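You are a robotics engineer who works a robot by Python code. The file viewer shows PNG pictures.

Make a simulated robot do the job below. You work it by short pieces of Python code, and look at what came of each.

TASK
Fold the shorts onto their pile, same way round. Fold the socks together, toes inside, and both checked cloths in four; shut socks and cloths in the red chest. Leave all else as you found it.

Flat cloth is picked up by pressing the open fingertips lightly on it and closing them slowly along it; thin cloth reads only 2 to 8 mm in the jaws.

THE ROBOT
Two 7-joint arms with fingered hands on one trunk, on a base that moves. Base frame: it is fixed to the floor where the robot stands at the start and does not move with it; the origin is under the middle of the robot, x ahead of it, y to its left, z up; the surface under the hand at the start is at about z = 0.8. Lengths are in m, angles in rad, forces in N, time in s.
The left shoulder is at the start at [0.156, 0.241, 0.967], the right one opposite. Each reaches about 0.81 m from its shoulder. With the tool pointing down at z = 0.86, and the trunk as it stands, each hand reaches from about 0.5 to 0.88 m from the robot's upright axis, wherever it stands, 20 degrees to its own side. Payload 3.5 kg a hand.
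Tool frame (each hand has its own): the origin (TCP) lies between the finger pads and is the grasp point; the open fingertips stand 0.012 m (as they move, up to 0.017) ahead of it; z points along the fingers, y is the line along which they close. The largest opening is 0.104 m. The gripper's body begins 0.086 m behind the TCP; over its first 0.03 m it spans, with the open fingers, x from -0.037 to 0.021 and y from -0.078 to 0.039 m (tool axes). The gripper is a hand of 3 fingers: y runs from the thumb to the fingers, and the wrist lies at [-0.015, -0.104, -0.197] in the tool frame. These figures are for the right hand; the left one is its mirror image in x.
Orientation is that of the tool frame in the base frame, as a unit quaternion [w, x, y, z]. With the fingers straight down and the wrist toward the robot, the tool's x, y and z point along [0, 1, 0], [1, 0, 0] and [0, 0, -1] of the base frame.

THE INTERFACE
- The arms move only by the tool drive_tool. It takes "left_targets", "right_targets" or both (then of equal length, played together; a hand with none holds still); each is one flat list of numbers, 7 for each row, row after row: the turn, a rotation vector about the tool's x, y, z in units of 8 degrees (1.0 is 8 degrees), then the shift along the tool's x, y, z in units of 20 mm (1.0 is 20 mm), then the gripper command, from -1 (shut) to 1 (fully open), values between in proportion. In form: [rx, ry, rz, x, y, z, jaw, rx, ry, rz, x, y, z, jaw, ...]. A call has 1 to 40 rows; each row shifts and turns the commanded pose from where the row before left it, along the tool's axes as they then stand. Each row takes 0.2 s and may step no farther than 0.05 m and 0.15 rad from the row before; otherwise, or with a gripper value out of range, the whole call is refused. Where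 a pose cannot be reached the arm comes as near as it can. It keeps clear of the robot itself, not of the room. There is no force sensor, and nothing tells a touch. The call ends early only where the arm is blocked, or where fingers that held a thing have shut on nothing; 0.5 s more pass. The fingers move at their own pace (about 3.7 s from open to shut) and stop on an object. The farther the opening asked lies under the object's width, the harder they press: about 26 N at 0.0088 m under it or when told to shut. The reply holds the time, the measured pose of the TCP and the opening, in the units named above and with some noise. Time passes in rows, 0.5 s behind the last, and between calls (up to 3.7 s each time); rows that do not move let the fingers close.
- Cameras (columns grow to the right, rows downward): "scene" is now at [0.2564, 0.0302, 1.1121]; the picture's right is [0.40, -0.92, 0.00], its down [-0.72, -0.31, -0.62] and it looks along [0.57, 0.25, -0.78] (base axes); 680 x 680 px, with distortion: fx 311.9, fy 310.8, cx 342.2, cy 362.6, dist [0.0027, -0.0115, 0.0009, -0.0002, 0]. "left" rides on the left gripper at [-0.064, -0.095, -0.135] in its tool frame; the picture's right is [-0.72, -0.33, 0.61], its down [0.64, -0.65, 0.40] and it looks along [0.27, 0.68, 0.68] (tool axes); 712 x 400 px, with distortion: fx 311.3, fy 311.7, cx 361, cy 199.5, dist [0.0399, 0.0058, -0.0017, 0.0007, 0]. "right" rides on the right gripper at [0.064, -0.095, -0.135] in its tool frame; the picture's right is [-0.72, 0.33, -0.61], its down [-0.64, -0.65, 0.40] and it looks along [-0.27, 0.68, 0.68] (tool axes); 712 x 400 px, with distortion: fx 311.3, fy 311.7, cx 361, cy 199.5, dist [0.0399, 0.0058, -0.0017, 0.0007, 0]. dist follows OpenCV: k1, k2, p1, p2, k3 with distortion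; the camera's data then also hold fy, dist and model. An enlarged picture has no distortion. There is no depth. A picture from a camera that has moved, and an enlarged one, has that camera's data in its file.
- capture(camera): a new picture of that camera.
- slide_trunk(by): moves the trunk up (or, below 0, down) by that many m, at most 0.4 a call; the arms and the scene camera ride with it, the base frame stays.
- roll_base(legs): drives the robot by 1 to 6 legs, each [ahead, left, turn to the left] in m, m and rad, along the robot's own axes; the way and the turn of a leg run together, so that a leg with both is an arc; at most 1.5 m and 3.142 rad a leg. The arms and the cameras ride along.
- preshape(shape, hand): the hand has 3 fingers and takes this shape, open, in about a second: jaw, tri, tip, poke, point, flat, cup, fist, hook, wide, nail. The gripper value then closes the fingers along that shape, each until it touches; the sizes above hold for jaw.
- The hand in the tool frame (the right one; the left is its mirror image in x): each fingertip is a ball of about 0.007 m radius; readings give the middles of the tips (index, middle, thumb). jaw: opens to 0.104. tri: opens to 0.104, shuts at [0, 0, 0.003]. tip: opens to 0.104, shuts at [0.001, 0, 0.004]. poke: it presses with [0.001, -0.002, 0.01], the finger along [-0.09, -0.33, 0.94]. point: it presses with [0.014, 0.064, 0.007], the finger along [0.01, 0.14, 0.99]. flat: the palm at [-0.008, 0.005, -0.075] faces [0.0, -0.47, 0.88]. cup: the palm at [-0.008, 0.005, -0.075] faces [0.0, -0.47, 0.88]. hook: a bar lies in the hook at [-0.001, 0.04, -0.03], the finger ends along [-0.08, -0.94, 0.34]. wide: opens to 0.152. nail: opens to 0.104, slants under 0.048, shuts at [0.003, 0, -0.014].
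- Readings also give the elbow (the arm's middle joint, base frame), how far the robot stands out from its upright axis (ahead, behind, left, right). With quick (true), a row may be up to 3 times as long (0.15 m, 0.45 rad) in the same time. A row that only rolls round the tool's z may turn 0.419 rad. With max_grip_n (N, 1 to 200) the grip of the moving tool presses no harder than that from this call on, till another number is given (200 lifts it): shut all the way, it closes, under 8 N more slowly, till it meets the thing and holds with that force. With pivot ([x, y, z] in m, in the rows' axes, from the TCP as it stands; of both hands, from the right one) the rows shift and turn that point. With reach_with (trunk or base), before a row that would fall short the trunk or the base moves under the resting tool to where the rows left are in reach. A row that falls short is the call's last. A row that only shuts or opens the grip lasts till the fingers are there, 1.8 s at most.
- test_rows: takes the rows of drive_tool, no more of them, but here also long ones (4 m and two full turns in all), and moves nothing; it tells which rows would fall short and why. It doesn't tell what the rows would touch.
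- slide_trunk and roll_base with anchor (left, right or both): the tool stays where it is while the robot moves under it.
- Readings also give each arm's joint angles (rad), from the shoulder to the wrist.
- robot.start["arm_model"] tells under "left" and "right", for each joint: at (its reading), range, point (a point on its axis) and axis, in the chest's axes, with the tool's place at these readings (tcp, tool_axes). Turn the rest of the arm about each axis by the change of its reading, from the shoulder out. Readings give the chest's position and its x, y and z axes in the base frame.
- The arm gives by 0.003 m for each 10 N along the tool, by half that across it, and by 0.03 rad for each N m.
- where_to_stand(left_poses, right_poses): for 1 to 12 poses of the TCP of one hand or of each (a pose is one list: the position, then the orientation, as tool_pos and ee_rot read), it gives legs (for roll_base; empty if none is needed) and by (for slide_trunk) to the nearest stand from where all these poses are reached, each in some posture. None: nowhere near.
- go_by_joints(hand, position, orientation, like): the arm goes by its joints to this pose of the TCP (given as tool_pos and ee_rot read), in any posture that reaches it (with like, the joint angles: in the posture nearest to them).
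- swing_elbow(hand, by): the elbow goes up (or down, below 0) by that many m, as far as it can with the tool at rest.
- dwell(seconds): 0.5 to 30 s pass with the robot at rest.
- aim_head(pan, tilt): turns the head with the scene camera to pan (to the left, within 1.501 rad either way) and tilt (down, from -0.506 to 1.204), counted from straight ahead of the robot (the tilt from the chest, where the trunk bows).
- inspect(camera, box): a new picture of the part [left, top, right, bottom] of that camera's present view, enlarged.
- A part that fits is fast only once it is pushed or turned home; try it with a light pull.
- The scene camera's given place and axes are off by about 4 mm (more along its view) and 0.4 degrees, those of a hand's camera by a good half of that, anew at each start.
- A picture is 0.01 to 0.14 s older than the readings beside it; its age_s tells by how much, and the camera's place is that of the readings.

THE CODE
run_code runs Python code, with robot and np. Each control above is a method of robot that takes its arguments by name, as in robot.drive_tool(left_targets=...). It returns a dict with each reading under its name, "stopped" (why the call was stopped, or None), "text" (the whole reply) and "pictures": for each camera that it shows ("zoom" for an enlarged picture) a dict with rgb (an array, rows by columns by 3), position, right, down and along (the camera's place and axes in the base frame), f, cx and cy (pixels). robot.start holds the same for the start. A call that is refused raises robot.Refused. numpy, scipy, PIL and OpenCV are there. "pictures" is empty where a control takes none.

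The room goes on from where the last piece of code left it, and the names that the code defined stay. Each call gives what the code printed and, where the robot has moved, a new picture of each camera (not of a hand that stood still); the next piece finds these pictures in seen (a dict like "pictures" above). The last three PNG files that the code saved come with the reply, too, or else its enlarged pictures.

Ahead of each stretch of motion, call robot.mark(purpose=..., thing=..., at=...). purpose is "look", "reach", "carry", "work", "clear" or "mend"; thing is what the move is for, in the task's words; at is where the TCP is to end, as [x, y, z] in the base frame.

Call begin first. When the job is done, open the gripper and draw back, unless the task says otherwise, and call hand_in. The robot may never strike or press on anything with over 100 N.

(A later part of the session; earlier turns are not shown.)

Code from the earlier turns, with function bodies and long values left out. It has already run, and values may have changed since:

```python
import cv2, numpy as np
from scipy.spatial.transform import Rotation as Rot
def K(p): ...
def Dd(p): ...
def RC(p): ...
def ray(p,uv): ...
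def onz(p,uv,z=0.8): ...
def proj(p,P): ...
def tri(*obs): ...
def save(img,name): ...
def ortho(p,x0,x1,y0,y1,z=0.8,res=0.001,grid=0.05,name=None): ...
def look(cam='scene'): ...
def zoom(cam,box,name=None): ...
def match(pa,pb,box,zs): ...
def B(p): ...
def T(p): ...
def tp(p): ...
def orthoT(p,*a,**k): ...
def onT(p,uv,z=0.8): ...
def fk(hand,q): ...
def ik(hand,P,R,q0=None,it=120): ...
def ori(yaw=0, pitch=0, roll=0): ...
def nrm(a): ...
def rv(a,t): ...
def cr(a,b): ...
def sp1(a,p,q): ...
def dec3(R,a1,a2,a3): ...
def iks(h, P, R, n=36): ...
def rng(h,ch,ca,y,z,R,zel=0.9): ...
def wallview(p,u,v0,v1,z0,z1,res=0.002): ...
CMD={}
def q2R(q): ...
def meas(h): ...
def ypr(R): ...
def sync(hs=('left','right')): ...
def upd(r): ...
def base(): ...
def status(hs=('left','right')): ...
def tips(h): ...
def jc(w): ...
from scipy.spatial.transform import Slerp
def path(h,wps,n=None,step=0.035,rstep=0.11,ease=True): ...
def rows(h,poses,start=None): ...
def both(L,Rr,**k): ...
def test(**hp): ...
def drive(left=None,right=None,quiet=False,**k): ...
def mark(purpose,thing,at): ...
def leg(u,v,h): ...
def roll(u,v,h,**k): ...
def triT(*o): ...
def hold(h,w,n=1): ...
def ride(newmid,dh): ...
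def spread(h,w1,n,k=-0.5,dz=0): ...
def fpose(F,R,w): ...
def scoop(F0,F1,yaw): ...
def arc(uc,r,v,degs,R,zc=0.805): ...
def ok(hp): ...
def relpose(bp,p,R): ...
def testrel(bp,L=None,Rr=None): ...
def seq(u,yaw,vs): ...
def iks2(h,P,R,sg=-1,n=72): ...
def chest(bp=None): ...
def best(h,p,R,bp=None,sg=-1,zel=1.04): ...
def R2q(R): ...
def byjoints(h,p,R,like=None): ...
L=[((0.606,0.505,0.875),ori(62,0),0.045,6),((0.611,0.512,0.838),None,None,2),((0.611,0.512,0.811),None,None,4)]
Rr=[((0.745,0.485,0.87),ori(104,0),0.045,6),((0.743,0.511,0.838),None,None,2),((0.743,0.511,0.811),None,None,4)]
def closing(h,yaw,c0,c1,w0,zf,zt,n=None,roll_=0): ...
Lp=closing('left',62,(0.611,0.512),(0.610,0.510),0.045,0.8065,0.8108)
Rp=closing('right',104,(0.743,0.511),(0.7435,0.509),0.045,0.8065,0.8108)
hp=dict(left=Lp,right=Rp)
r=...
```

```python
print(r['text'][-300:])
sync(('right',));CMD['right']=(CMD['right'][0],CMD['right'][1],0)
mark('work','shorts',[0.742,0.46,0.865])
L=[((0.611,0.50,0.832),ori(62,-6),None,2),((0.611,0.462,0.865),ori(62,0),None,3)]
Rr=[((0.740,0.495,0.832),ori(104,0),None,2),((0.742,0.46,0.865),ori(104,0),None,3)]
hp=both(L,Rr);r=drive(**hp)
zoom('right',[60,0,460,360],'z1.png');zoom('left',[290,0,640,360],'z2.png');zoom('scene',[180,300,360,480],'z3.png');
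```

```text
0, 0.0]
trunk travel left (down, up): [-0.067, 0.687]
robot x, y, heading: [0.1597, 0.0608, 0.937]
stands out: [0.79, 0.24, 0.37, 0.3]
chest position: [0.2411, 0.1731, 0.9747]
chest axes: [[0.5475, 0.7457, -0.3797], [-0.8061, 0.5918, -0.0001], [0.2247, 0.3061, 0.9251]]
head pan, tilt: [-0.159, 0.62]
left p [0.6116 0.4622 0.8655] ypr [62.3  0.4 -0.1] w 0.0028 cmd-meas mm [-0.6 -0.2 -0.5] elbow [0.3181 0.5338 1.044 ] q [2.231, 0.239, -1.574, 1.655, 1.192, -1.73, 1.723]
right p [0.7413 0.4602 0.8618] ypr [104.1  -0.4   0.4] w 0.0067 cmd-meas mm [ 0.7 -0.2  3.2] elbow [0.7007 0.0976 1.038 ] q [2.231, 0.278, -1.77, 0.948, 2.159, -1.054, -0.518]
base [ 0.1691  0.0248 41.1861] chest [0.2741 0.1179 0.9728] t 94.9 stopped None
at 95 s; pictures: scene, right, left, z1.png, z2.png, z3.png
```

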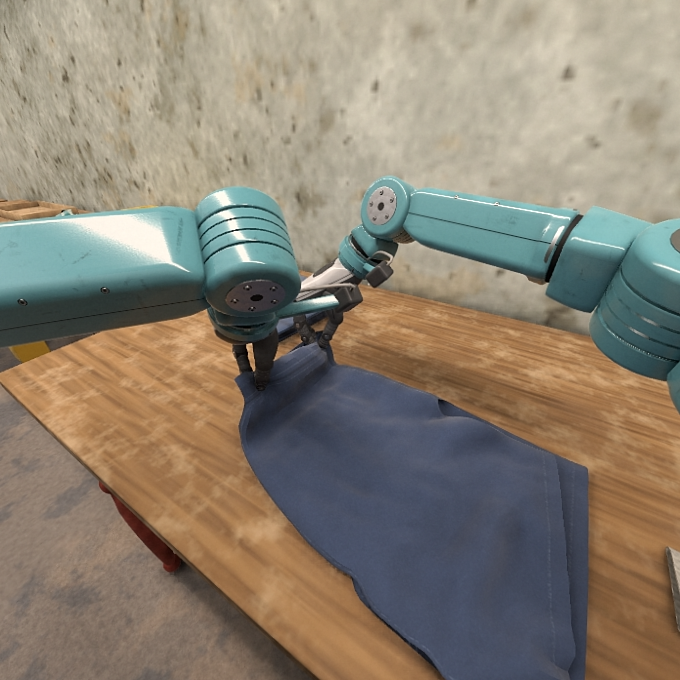

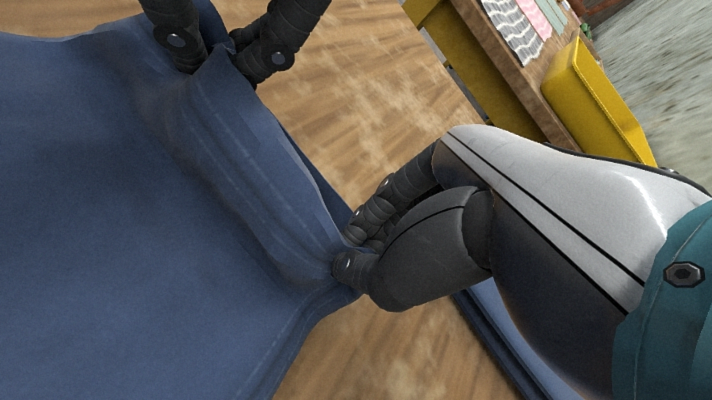

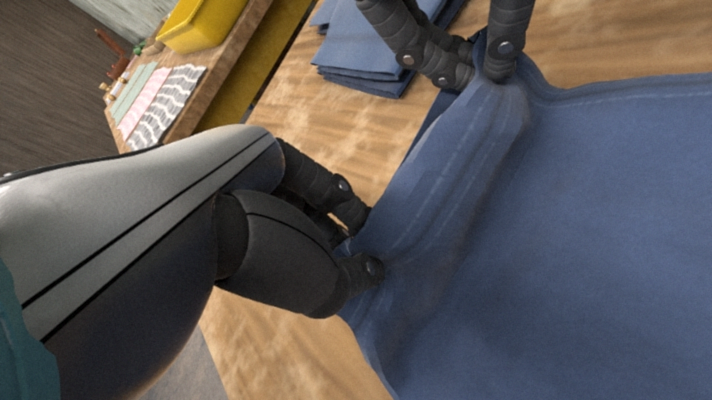

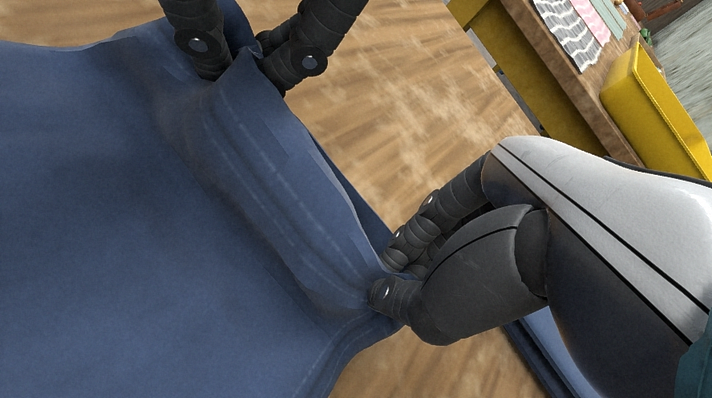

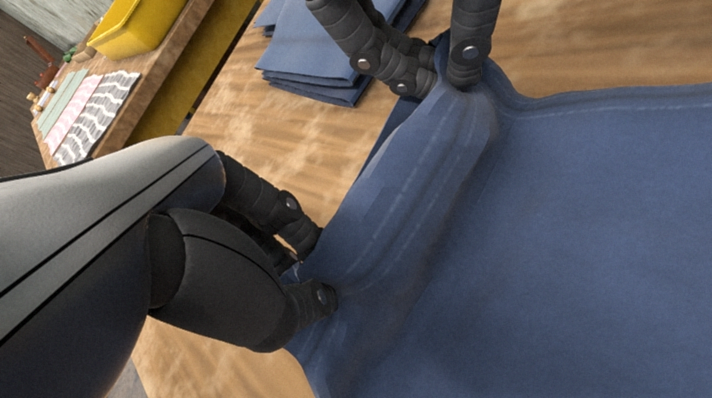

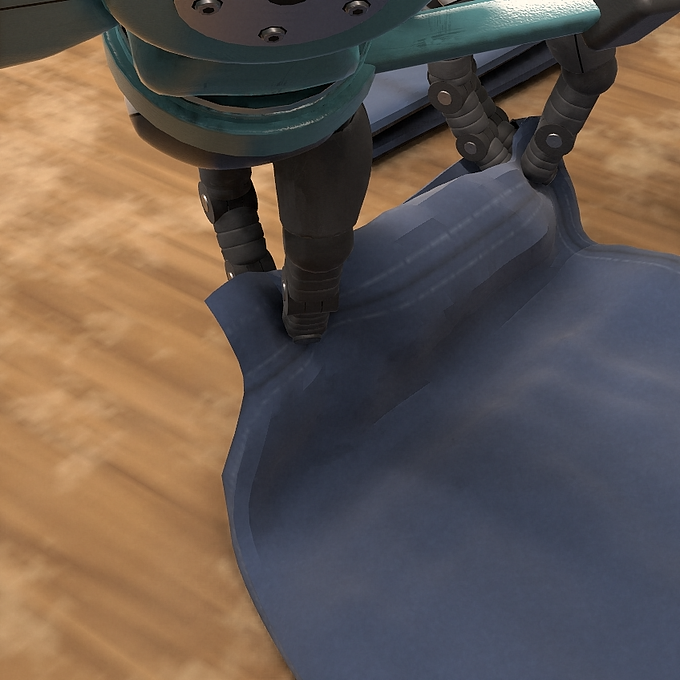

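```python
sync(('right',));CMD['right']=(CMD['right'][0],CMD['right'][1],0)
S11=dict(seen)
a=orthoT(S11['scene'],0.42,0.84,0.0,0.6,z=0.808,res=0.0007,name='o1.png')
print(onT(S11['scene'],[(588,468),(559,457),(437,398)],0.805))
```

```text
[[0.7479 0.0664 0.805 ]
 [0.7477 0.098  0.805 ]
 [0.7745 0.2661 0.805 ]]
at 95 s; pictures: o1.png
```

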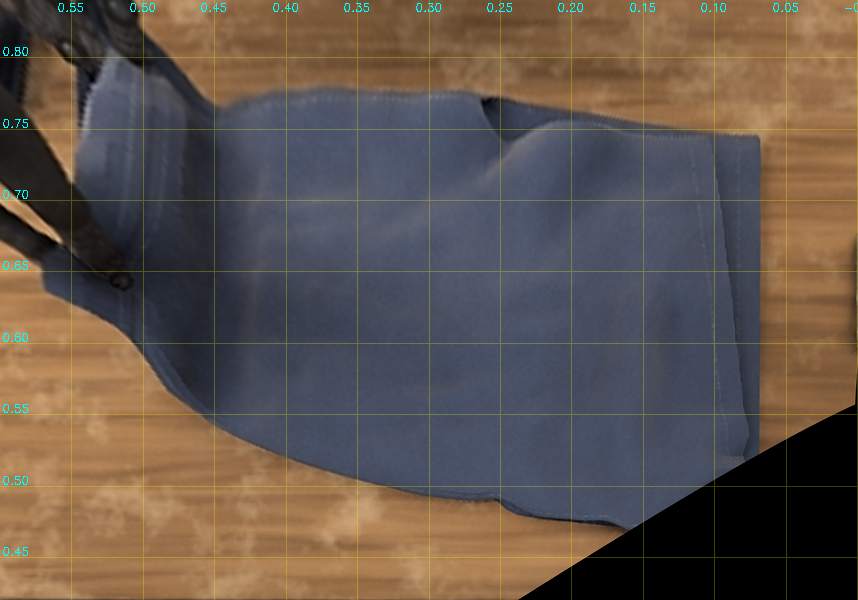

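```python
mark('work','shorts',[0.743,0.405,0.93])
L=[((0.611,0.405,0.93),ori(62,3),None,4)]
Rr=[((0.743,0.405,0.93),ori(104,5),None,4)]
hp=both(L,Rr);r=drive(**hp)
mark('work','shorts',[0.743,0.17,0.93])
b=base();r=roll(b[0],b[1]-0.235,b[2])
```

```text
left p [0.6112 0.4051 0.9303] ypr [62.2  3.2 -0. ] w 0.0028 cmd-meas mm [-0.2 -0.1 -0.3] elbow [0.3285 0.4885 1.108 ] q [2.459, 0.101, -1.606, 1.611, 1.384, -1.759, 1.801]
right p [0.7422 0.4044 0.9286] ypr [104.2   4.7  -0.1] w 0.0064 cmd-meas mm [0.8 0.6 1.4] elbow [0.7212 0.0235 1.069 ] q [2.37, 0.518, -1.752, 1.237, 2.192, -1.038, -0.45]
base [ 0.169   0.0248 41.1861] chest [0.2738 0.1177 0.9725] t 96.3 stopped None
left p [0.6137 0.1697 0.9307] ypr [62.4  3.2 -0. ] w 0.0028 cmd-meas mm [0. 0. 0.] elbow [0.3315 0.2522 1.108 ] q [2.461, 0.099, -1.604, 1.609, 1.386, -1.761, 1.799]
right p [0.7444 0.1697 0.9294] ypr [104.6   5.   -0.3] w 0.0064 cmd-meas mm [0. 0. 0.] elbow [ 0.7253 -0.212   1.069 ] q [2.37, 0.522, -1.751, 1.243, 2.192, -1.035, -0.454]
base [ 0.1731 -0.2128 41.358 ] chest [ 0.2772 -0.1185  0.9724] t 98.4 stopped None
at 98 s; pictures: scene, right, left
```

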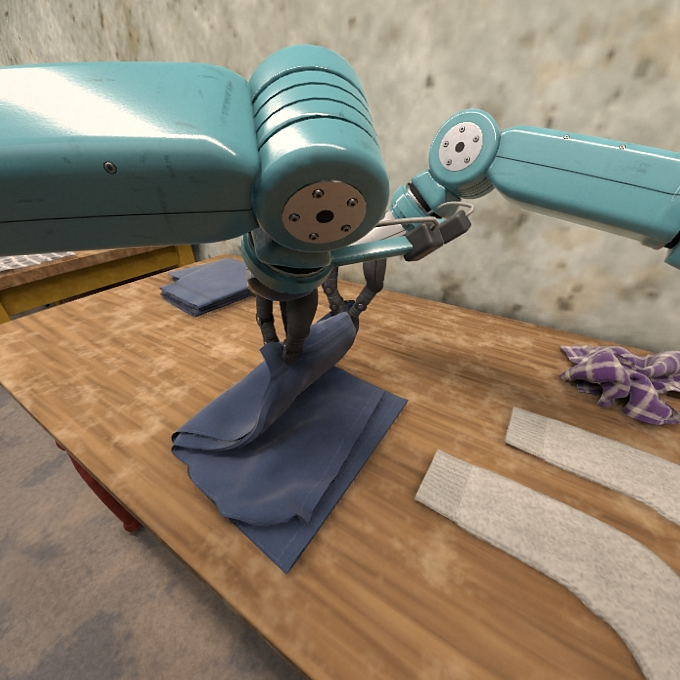

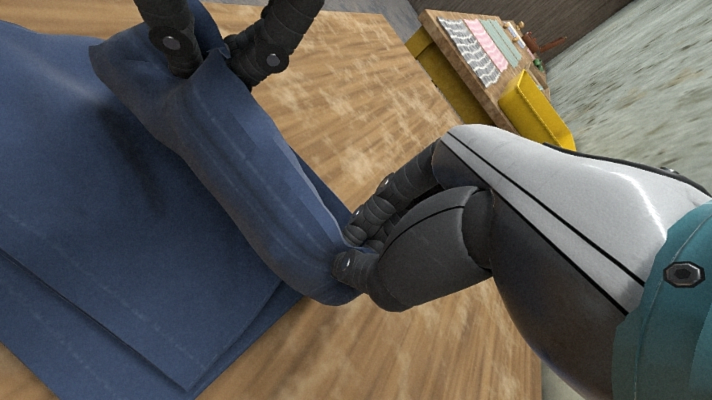

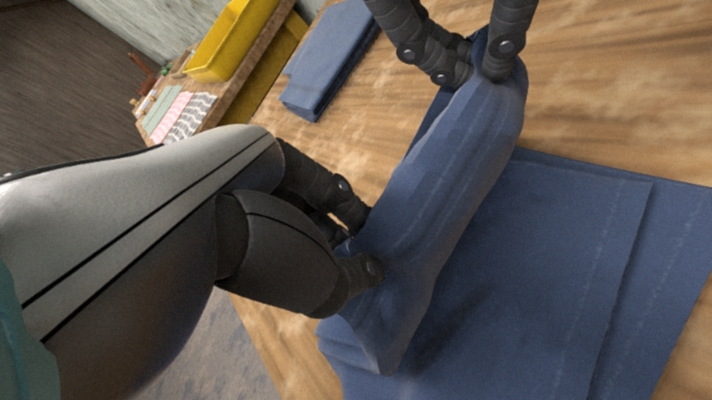

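```python
S12=dict(seen)
Zs=zoom('scene',[140,290,430,580],'z1.png')
a=orthoT(Zs,0.42,0.84,0.0,0.45,z=0.808,res=0.0007,name='o1.png')
print(onT(S12['scene'],[(287,572),(408,400)],0.803),onT(S12['scene'],[(171,437)],0.82))
```

```text
[[0.4663 0.0717 0.803 ]
 [0.7504 0.0688 0.803 ]] [[0.5014 0.2951 0.82  ]]
at 98 s; pictures: z1.png, o1.png
```

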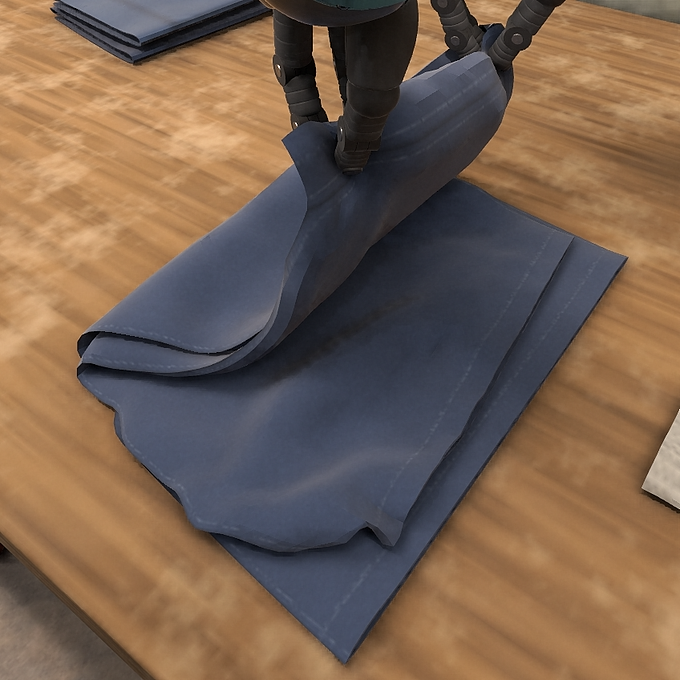

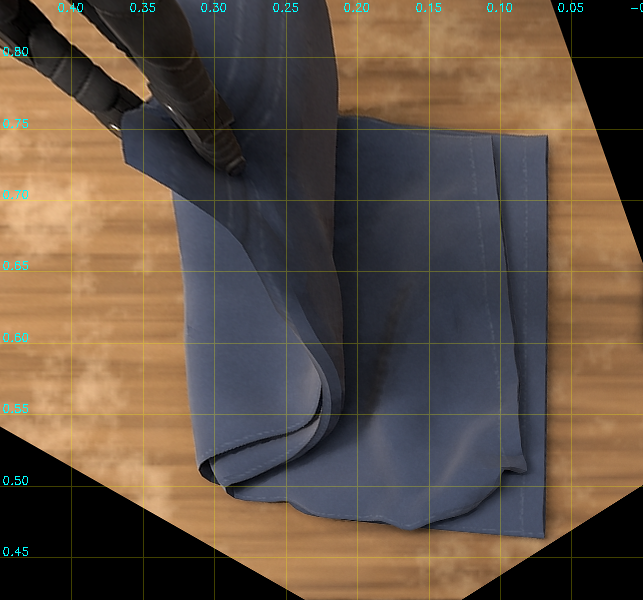

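```python
for pl,yl in((30,55),(25,52),(20,50),(15,50)):
    L=[((0.612,0.125,0.888),ori((62+yl)/2,pl*0.6),None,4),((0.612,0.08,0.845),ori(yl,pl),None,4)]
    Rr=[((0.744,0.125,0.888),ori(102,22),None,4),((0.744,0.08,0.845),ori(100,38),None,4)]
    hp=both(L,Rr);print(pl,yl,ok(hp))
```

```text
30 55 True
25 52 True
20 50 True
15 50 True
at 98 s; pictures: scene
```

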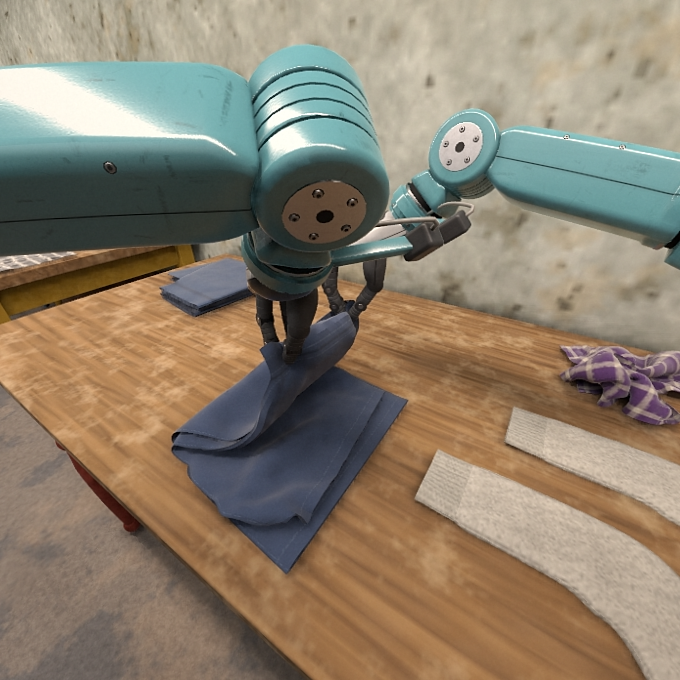

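```python
L=[((0.612,0.125,0.888),ori(59,18),None,4),((0.612,0.08,0.845),ori(56,30),None,4)]
hp=both(L,Rr);mark('work','shorts',[0.744,0.08,0.845])
r=drive(**hp)
```

```text
left p [0.6123 0.0799 0.8445] ypr [55.9 30.  -0.1] w 0.0028 cmd-meas mm [-0.3  0.1  0.5] elbow [0.4011 0.1784 1.056 ] q [2.309, -0.241, -1.777, 1.88, 0.949, -2.012, 2.255]
right p [0.7437 0.0794 0.8449] ypr [99.9 37.9  0.1] w 0.0046 cmd-meas mm [0.3 0.6 0.1] elbow [ 0.7337 -0.3911  0.948 ] q [1.836, 1.169, -1.51, 1.902, 2.389, -0.365, -0.927]
base [ 0.1747 -0.2117 41.5299] chest [ 0.2772 -0.1189  0.9727] t 100.8 stopped None
at 101 s; pictures: scene, right, left
```

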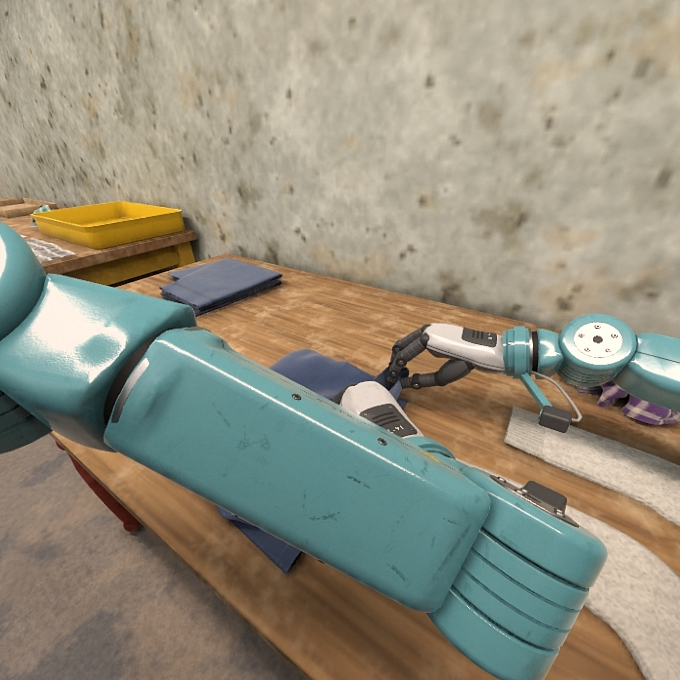

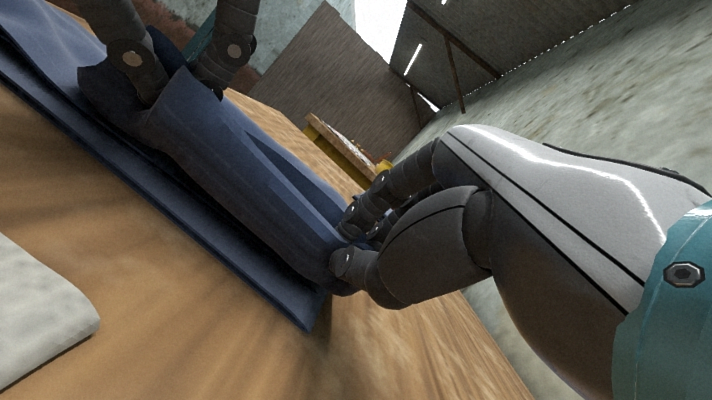

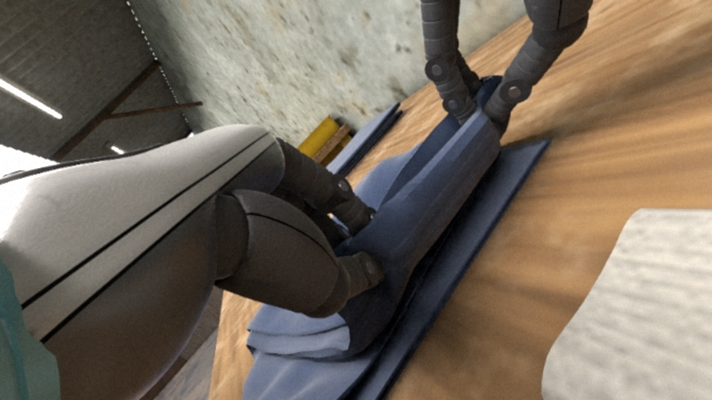

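```python
def fcen(h): p,R,w=CMD[h];return p+R@np.array([0,0.005 if w==0 else w/2+0.007,0.004])
def stroke(h,F1,R1,w1,n,w0=0.006):
    p,R,_=CMD[h];F0=fcen(h);sl=Slerp([0,1],Rot.from_matrix([R,R1]));out=[]
    for i in range(1,n+1):
        s=i/n;Rk=sl(min(1,s*1.2)).as_matrix();w=w0+(w1-w0)*s;F=F0+(np.array(F1)-F0)*s**1.5
        q,_,_=fpose(F,Rk,w);out.append((q,Rk,min(w1,w+0.008)))
    return out
mark('clear','shorts',[0.745,0.03,0.92])
Lp=stroke('left',(0.612,0.045,0.835),ori(56,3),0.045,9);Rp=stroke('right',(0.744,0.045,0.835),ori(100,3),0.045,9)
hp=dict(left=Lp,right=Rp)
if ok(hp):
    r=drive(**hp,quiet=True)
    L=[((0.597,0.03,0.875),ori(55,-3),0.05,2),((0.54,0.17,0.96),ori(62,0),None,5)]
    Rr=[((0.748,0.02,0.875),None,0.05,2),((0.755,0.15,0.96),ori(98,0),None,5)]
    hp=both(L,Rr)
    if ok(hp): r=drive(**hp)
```

```text
left p [0.5391 0.1697 0.96  ] ypr [61.8 -0.2  0.1] w 0.0488 cmd-meas mm [0.9 0.3 0. ] elbow [0.2745 0.2772 1.138 ] q [2.587, 0.29, -1.566, 1.848, 1.583, -1.785, 1.845]
right p [0.7554 0.1507 0.9607] ypr [98.2  0.3 -0.1] w 0.0488 cmd-meas mm [-0.4 -0.7 -0.7] elbow [ 0.7188 -0.2136  1.083 ] q [2.421, 0.511, -1.698, 1.197, 2.098, -1.182, -0.305]
base [ 0.1747 -0.2117 41.5299] chest [ 0.2773 -0.1188  0.9724] t 106.7 stopped None
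at 107 s; pictures: scene, right, left
```

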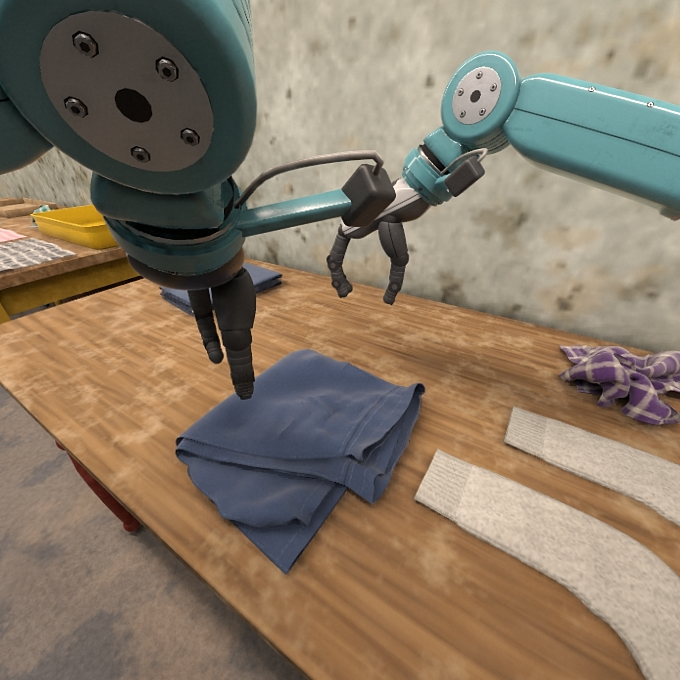

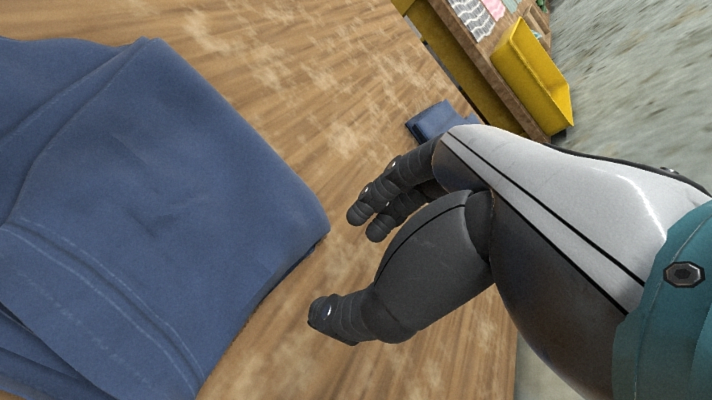

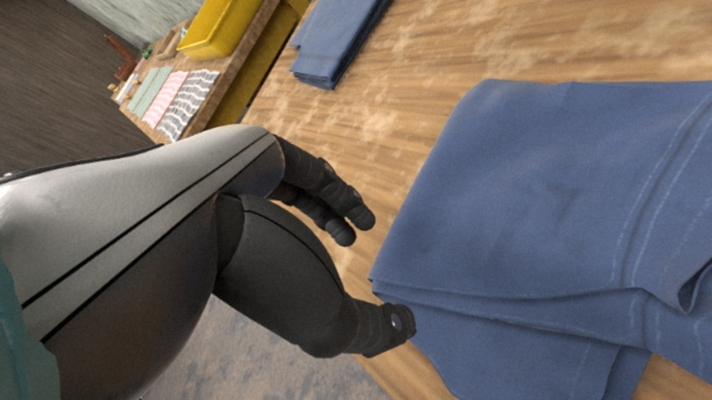

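```python
S13=dict(seen)
Zs=zoom('scene',[160,310,440,590],'z1.png')
ims=[orthoT(p,0.42,0.82,-0.02,0.36,z=0.82,res=0.0008,grid=0.02) for p in (Zs,S13['left'],S13['right'])]
save(np.hstack(ims),'o1.png')
print(triT((S13['scene'],(176,440)),(S13['left'],(368,279)),(S13['right'],(160,39))))
print(triT((S13['scene'],(303,349)),(S13['left'],(485,80)),(S13['right'],(330,230))))
zoom('scene',[320,370,450,510],'z2.png');
```

```text
(array([0.5047, 0.2861, 0.8142]), array([3.6, 3.2, 0.9]))
(array([0.7678, 0.276 , 0.813 ]), array([10.3,  7.6,  3.1]))
at 107 s; pictures: z1.png, o1.png, z2.png
```

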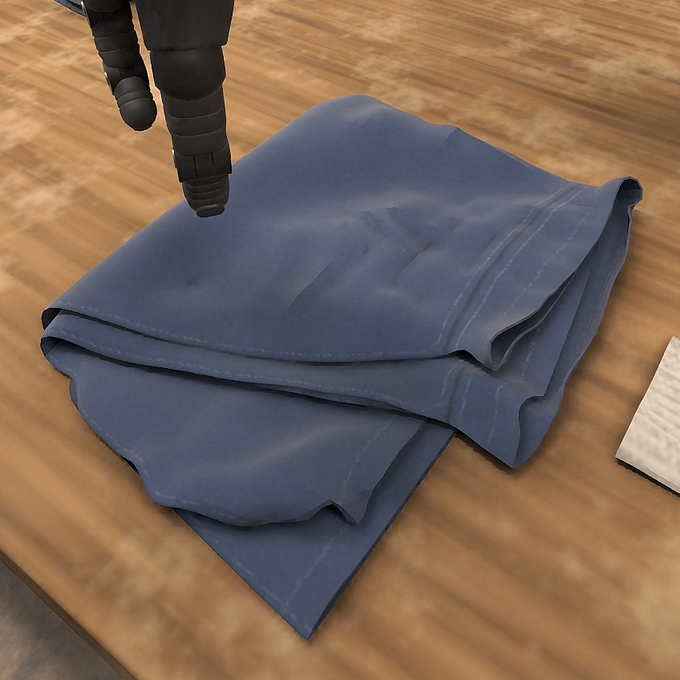

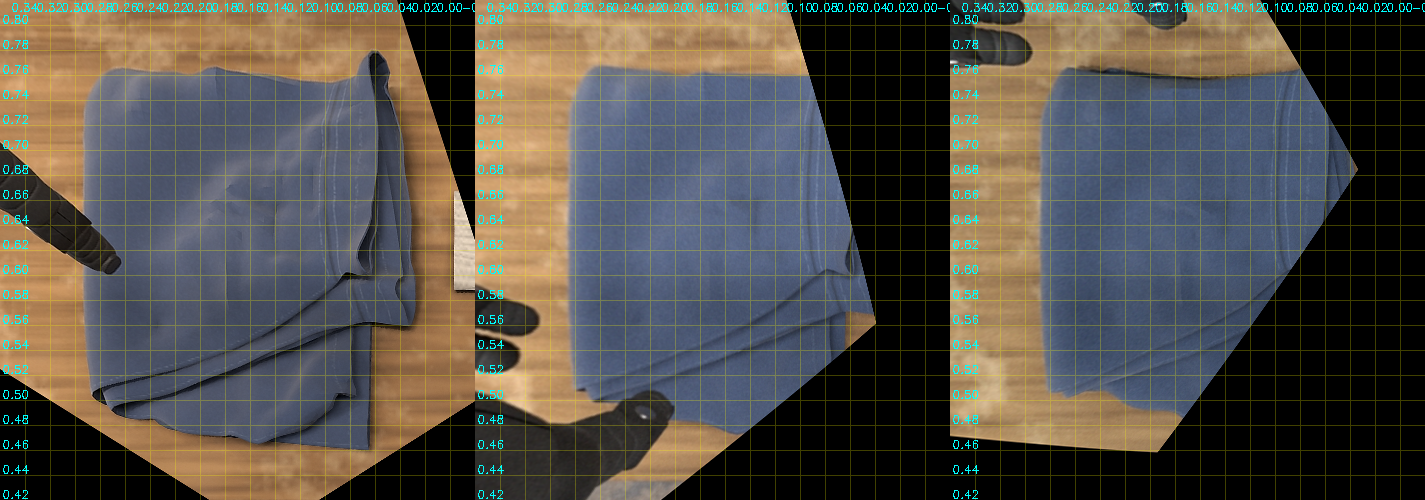

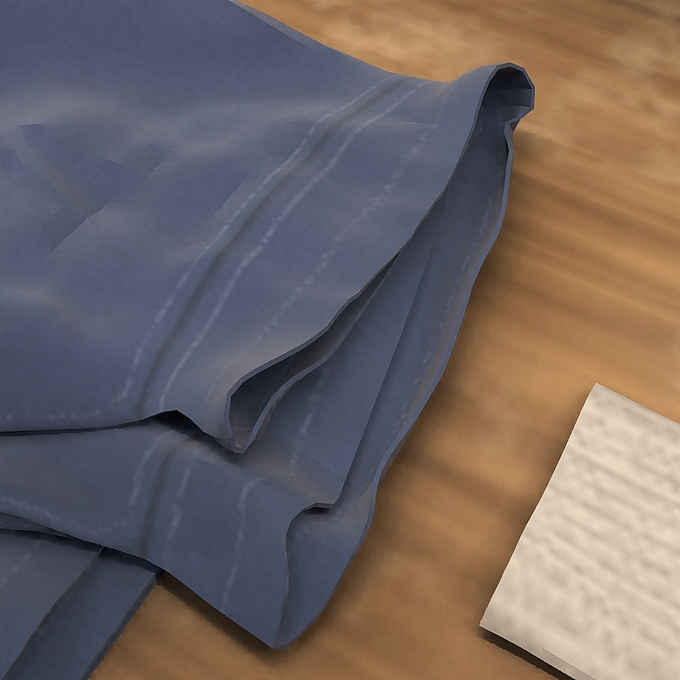

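```python
def openpose(yaw,c,w,zf,zt,roll_=0):
    pit=np.degrees(np.arcsin((zf-zt+0.0012)/(w+0.015)));R=ori(yaw,pit,roll_)
    return np.array([c[0],c[1],zf-(R@np.array([0,w/2+0.0072,0.0042]))[2]]),R,w
pl,Rl,_=openpose(72,(0.541,0.267),0.052,0.807,0.8145);pr,Rr_,_=openpose(94,(0.724,0.267),0.052,0.807,0.8145)
L=[(pl+[0,-0.005,0.06],Rl,0.052,5),(pl+[0,0,0.025],None,None,2),(pl,None,None,4)]
Rr=[(pr+[0,-0.008,0.06],Rr_,0.052,5),(pr+[0,0,0.025],None,None,2),(pr,None,None,4)]
hp=both(L,Rr);mark('reach','shorts',pr)
Lc=closing('left',72,(0.541,0.267),(0.539,0.261),0.052,0.807,0.8135);Rc=closing('right',94,(0.724,0.267),(0.724,0.259),0.052,0.807,0.8135)
print([ypr(R)[1] for p,R,w in Rc])
print(ok(dict(left=hp['left']+Lc,right=hp['right']+Rc)))
```

```text
[np.float64(-4.9), np.float64(-5.3), np.float64(-5.8), np.float64(-6.3), np.float64(-7.0), np.float64(-7.9), np.float64(-9.0), np.float64(-10.5), np.float64(-12.5), np.float64(-15.6), np.float64(-20.7), np.float64(-20.7), np.float64(-20.7)]
right hand would fall short: row 25 (row 25: the arm is stretched; short by 0.001 m and 0.087 rad; no clear posture reaches the last pose from here; it does with the base 0.1 m ahead and 0.0 to the left; it does with the tool turned by [0.506, 0.157, 0.0] rad about the base axes; with reach_with the robot looks for a place from which the rows are in reach)
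left fingertips at the last pose, as now bent (base frame): [[0.478, 0.399, 0.798], [0.461, 0.4, 0.798], [0.466, 0.339, 0.822]]
right fingertips at the last pose, as now bent (base frame): [[0.636, 0.435, 0.798], [0.653, 0.44, 0.798], [0.66, 0.379, 0.822]]
False
at 107 s; pictures: scene
```

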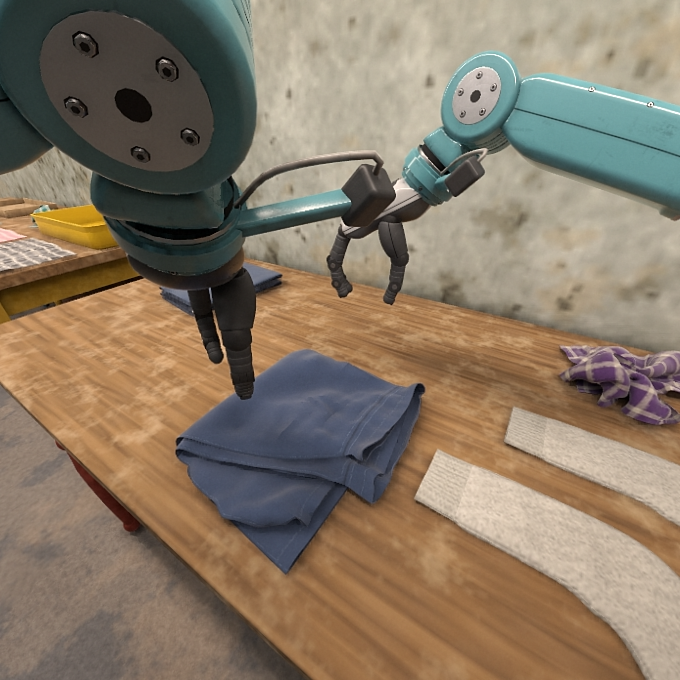

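```python
def closing(h,yaw,c0,c1,w0,zf,zt,wmin=0.006,roll_=0):
    n=int(np.ceil((w0-wmin)/0.005));out=[]
    for i in range(1,n+1):
        w=w0+(wmin-w0)*i/n;c=np.array(c0)+(np.array(c1)-c0)*i/n
        p,R,_=openpose(yaw,c,w,zf,zt,roll_);out.append((p,R,w if (w>0.011 and i<n) else 0))
    return out+[out[-1]]*3
if ok(hp): r=drive(**hp)
print(tips('left'),tips('right'))
```

```text
left p [0.5403 0.2666 0.8155] ypr [72.1 -5.6 -0. ] w 0.0513 cmd-meas mm [ 0.7  0.4 -1.2] elbow [0.2611 0.3324 1.056 ] q [2.318, 0.457, -1.799, 1.873, 1.339, -1.604, 1.922]
right p [0.7237 0.2671 0.8158] ypr [93.8 -5.7  0. ] w 0.0517 cmd-meas mm [ 0.3 -0.1 -1.5] elbow [ 0.6714 -0.0853  1.016 ] q [2.155, 0.077, -1.792, 0.78, 1.993, -1.035, -0.276]
base [ 0.1747 -0.2117 41.5299] chest [ 0.2771 -0.119   0.9722] t 109.8 stopped None
[[0.5555 0.2961 0.8084]
 [0.5396 0.3007 0.8083]
 [0.5306 0.2344 0.8159]] [[0.7154 0.2989 0.8087]
 [0.733  0.3002 0.8087]
 [0.7258 0.2327 0.8164]]
at 110 s; pictures: scene, right, left
```

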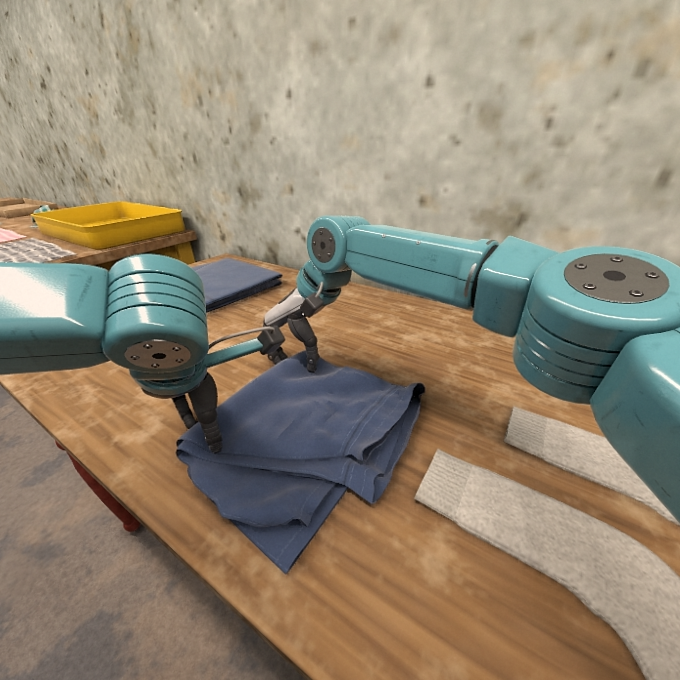

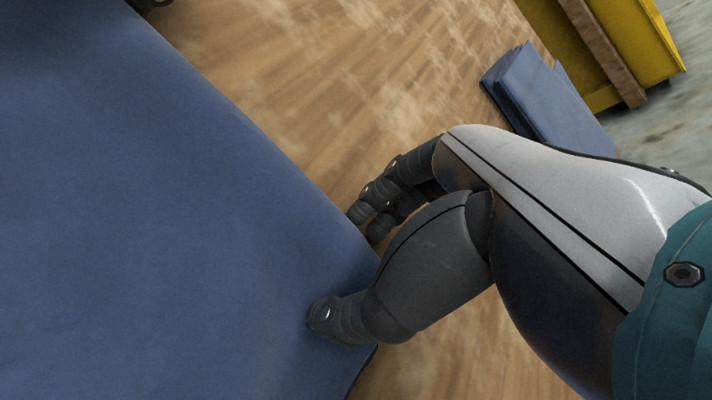

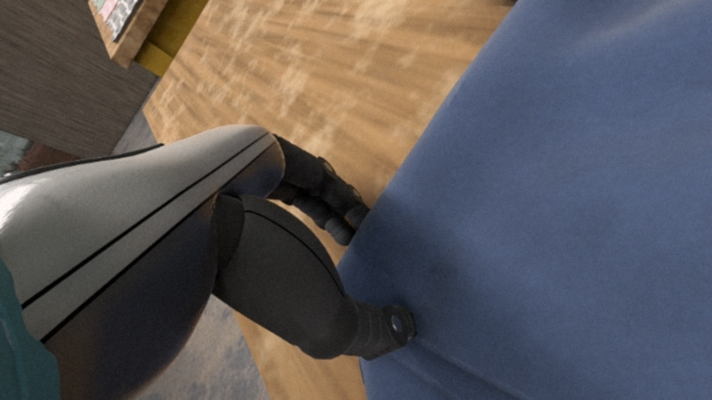

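```python
Lc=closing('left',72,(0.541,0.267),(0.540,0.259),0.052,0.8068,0.8138,wmin=0.012);Rc=closing('right',94,(0.724,0.267),(0.724,0.257),0.052,0.8068,0.8138,wmin=0.012)
mark('work','shorts',Rc[-1][0])
hp=dict(left=Lc,right=Rc)
if ok(hp):
    r=drive(**hp)
    mark('carry','shorts',[0.724,0.23,0.89])
    L=[((0.54,0.252,0.84),ori(72,-6),None,2),((0.54,0.225,0.89),ori(72,0),None,3)]
    Rr=[((0.724,0.25,0.84),ori(94,-6),None,2),((0.724,0.225,0.89),ori(94,0),None,3)]
    r=drive(**both(L,Rr))
    zoom('scene',[130,290,440,600],'z1.png');
```

```text
left p [0.5404 0.2588 0.8152] ypr [ 72.  -12.3  -0.4] w 0.0099 cmd-meas mm [-0.4  0.2 -1.5] elbow [0.2588 0.3358 1.049 ] q [2.29, 0.473, -1.754, 1.815, 1.428, -1.585, 1.854]
right p [0.7239 0.2576 0.8151] ypr [ 94.3 -12.5   0.2] w 0.0 cmd-meas mm [ 0.1 -0.6 -1.4] elbow [ 0.6478 -0.0627  1.013 ] q [2.149, -0.031, -1.794, 0.578, 2.009, -1.199, -0.353]
base [ 0.1748 -0.2118 41.4153] chest [ 0.2771 -0.119   0.9722] t 112.8 stopped None
left p [0.5395 0.224  0.8901] ypr [71.7  0.1  0. ] w 0.0076 cmd-meas mm [ 0.5  1.  -0.1] elbow [0.2731 0.3031 1.102 ] q [2.473, 0.356, -1.707, 1.899, 1.45, -1.749, 1.991]
right p [0.7241 0.2255 0.8905] ypr [93.9  0.1  0.2] w 0.0 cmd-meas mm [-0.1 -0.5 -0.5] elbow [ 0.7046 -0.1531  1.062 ] q [2.327, 0.319, -1.785, 1.138, 2.012, -0.986, -0.147]
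base [ 0.1747 -0.2117 41.5299] chest [ 0.2776 -0.1185  0.9712] t 114.9 stopped None
at 115 s; pictures: scene, right, left, z1.png
```

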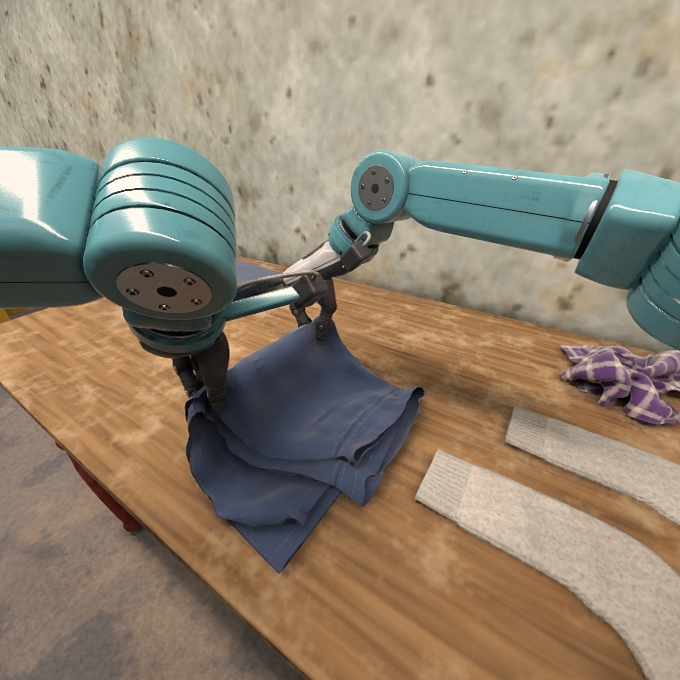

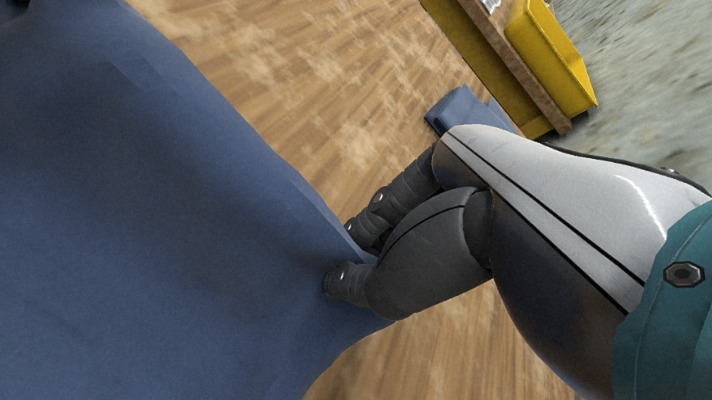

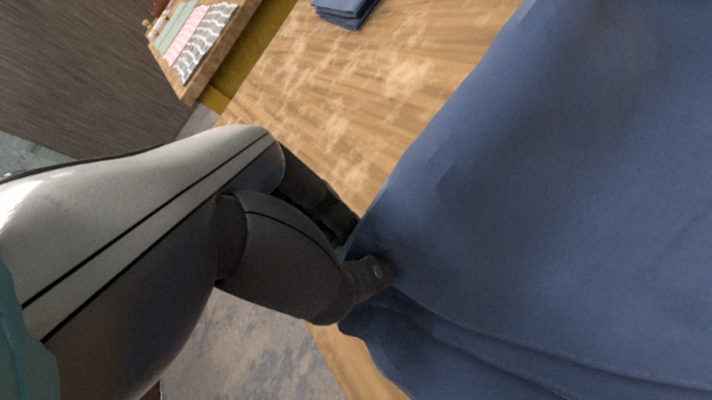

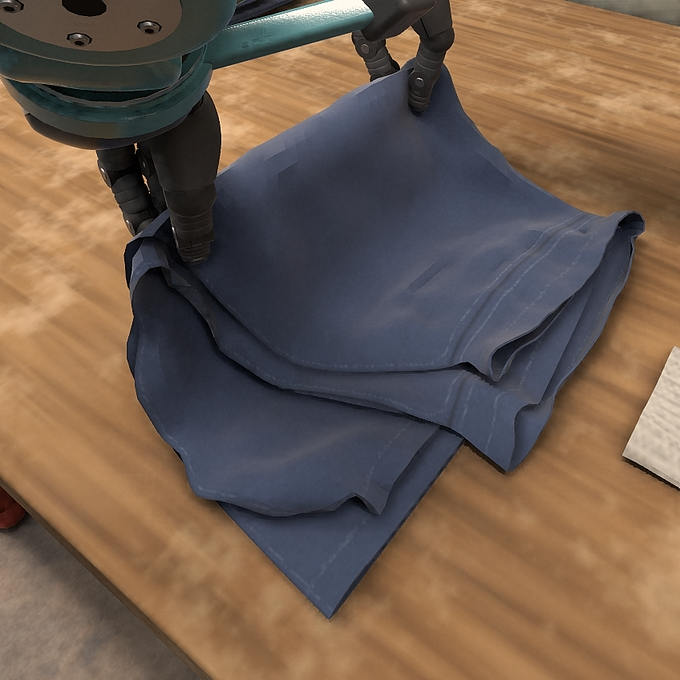

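```python
print('pile corner now',onT(S13['scene'],(197,317),0.803),onT(S13['left'],(333,90),0.803))
def pair(c,z,ang,pit,sep=0.184,dl=-18,dr=6):
    a=np.radians(ang);s=np.array([-np.sin(a),np.cos(a)])*sep/2
    return (np.r_[np.array(c)+s,z],ori(ang+dl,pit),None),(np.r_[np.array(c)-s,z],ori(ang+dr,pit),None)
W=[pair((0.632,0.16),0.99,90,5)+(4,),pair((0.635,0.13),1.085,88,12)+(4,),pair((0.65,0.16),1.115,68,15,dl=-15,dr=10)+(4,),pair((0.655,0.195),1.125,41.5,18,dl=-12,dr=12)+(5,)]
def wp2(W): return [w[0]+(w[2],) for w in W],[w[1]+(w[2],) for w in W]
hp=both(*wp2(W));mark('carry','shorts',W[-1][1][0])
if ok(hp): r=drive(**hp)
```

```text
pile corner now [0.7555 0.5879 0.803 ] [0.7591 0.5801 0.803 ]
left p [0.5948 0.2633 1.1246] ypr [29.6 17.9  0.2] w 0.0071 cmd-meas mm [-0.7  0.6  0.4] elbow [0.2225 0.2969 1.149 ] q [2.656, 0.456, -1.442, 1.501, 1.428, -1.428, 0.901]
right p [0.717  0.1264 1.1245] ypr [53.4 17.9  0.2] w 0.0 cmd-meas mm [-1.  -0.3  0.5] elbow [ 0.6902 -0.2503  1.146 ] q [2.683, 0.543, -1.484, 1.536, 1.473, -1.389, 0.857]
base [ 0.1748 -0.2118 41.5299] chest [ 0.2774 -0.1188  0.9724] t 120.6 stopped None
at 121 s; pictures: scene, right, left
```

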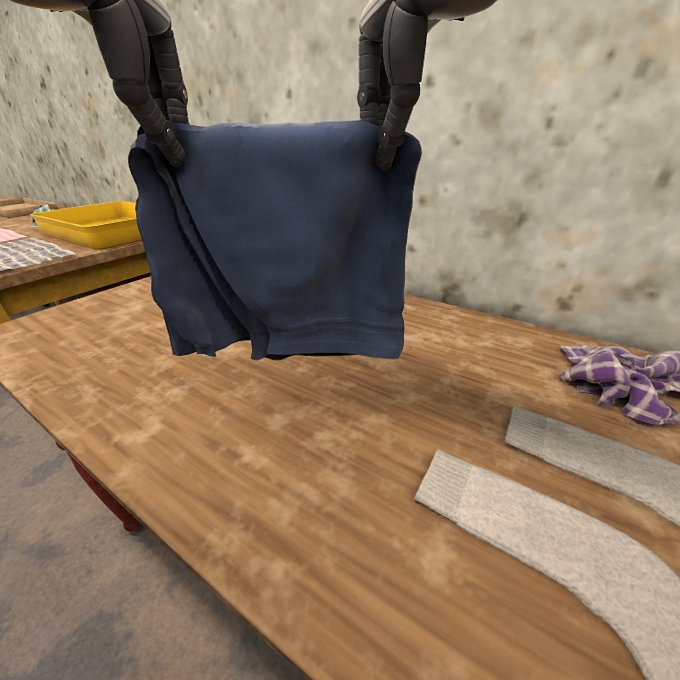

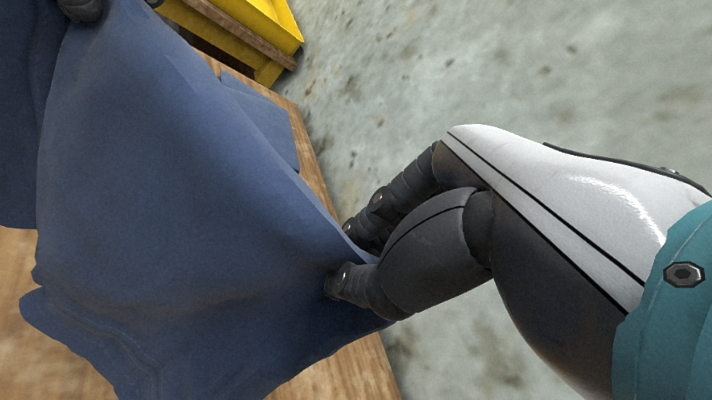

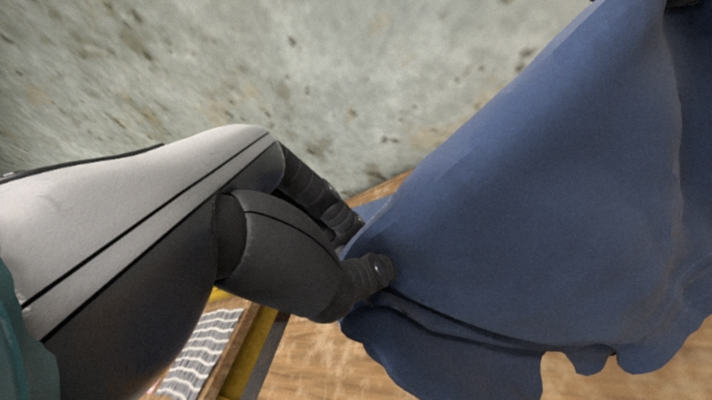

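```python
zoom('scene',[120,240,300,380],'z1.png')
mark('carry','shorts',[0.80,0.63,1.125])
r=roll(0.168,0.72,0)
```

```text
left p [0.8126 0.7761 1.1247] ypr [-13.8  17.9   0.2] w 0.0069 cmd-meas mm [0. 0. 0.] elbow [0.5652 1.0567 1.149 ] q [2.656, 0.457, -1.442, 1.503, 1.428, -1.428, 0.902]
right p [0.8075 0.5927 1.1249] ypr [10.  17.9  0.2] w 0.0 cmd-meas mm [0. 0. 0.] elbow [0.5296 0.3374 1.147 ] q [2.683, 0.541, -1.484, 1.534, 1.475, -1.389, 0.857]
base [ 0.1852  0.7223 -1.9576] chest [0.3197 0.7162 0.9725] t 128.3 stopped None
at 128 s; pictures: scene, right, left, z1.png
```

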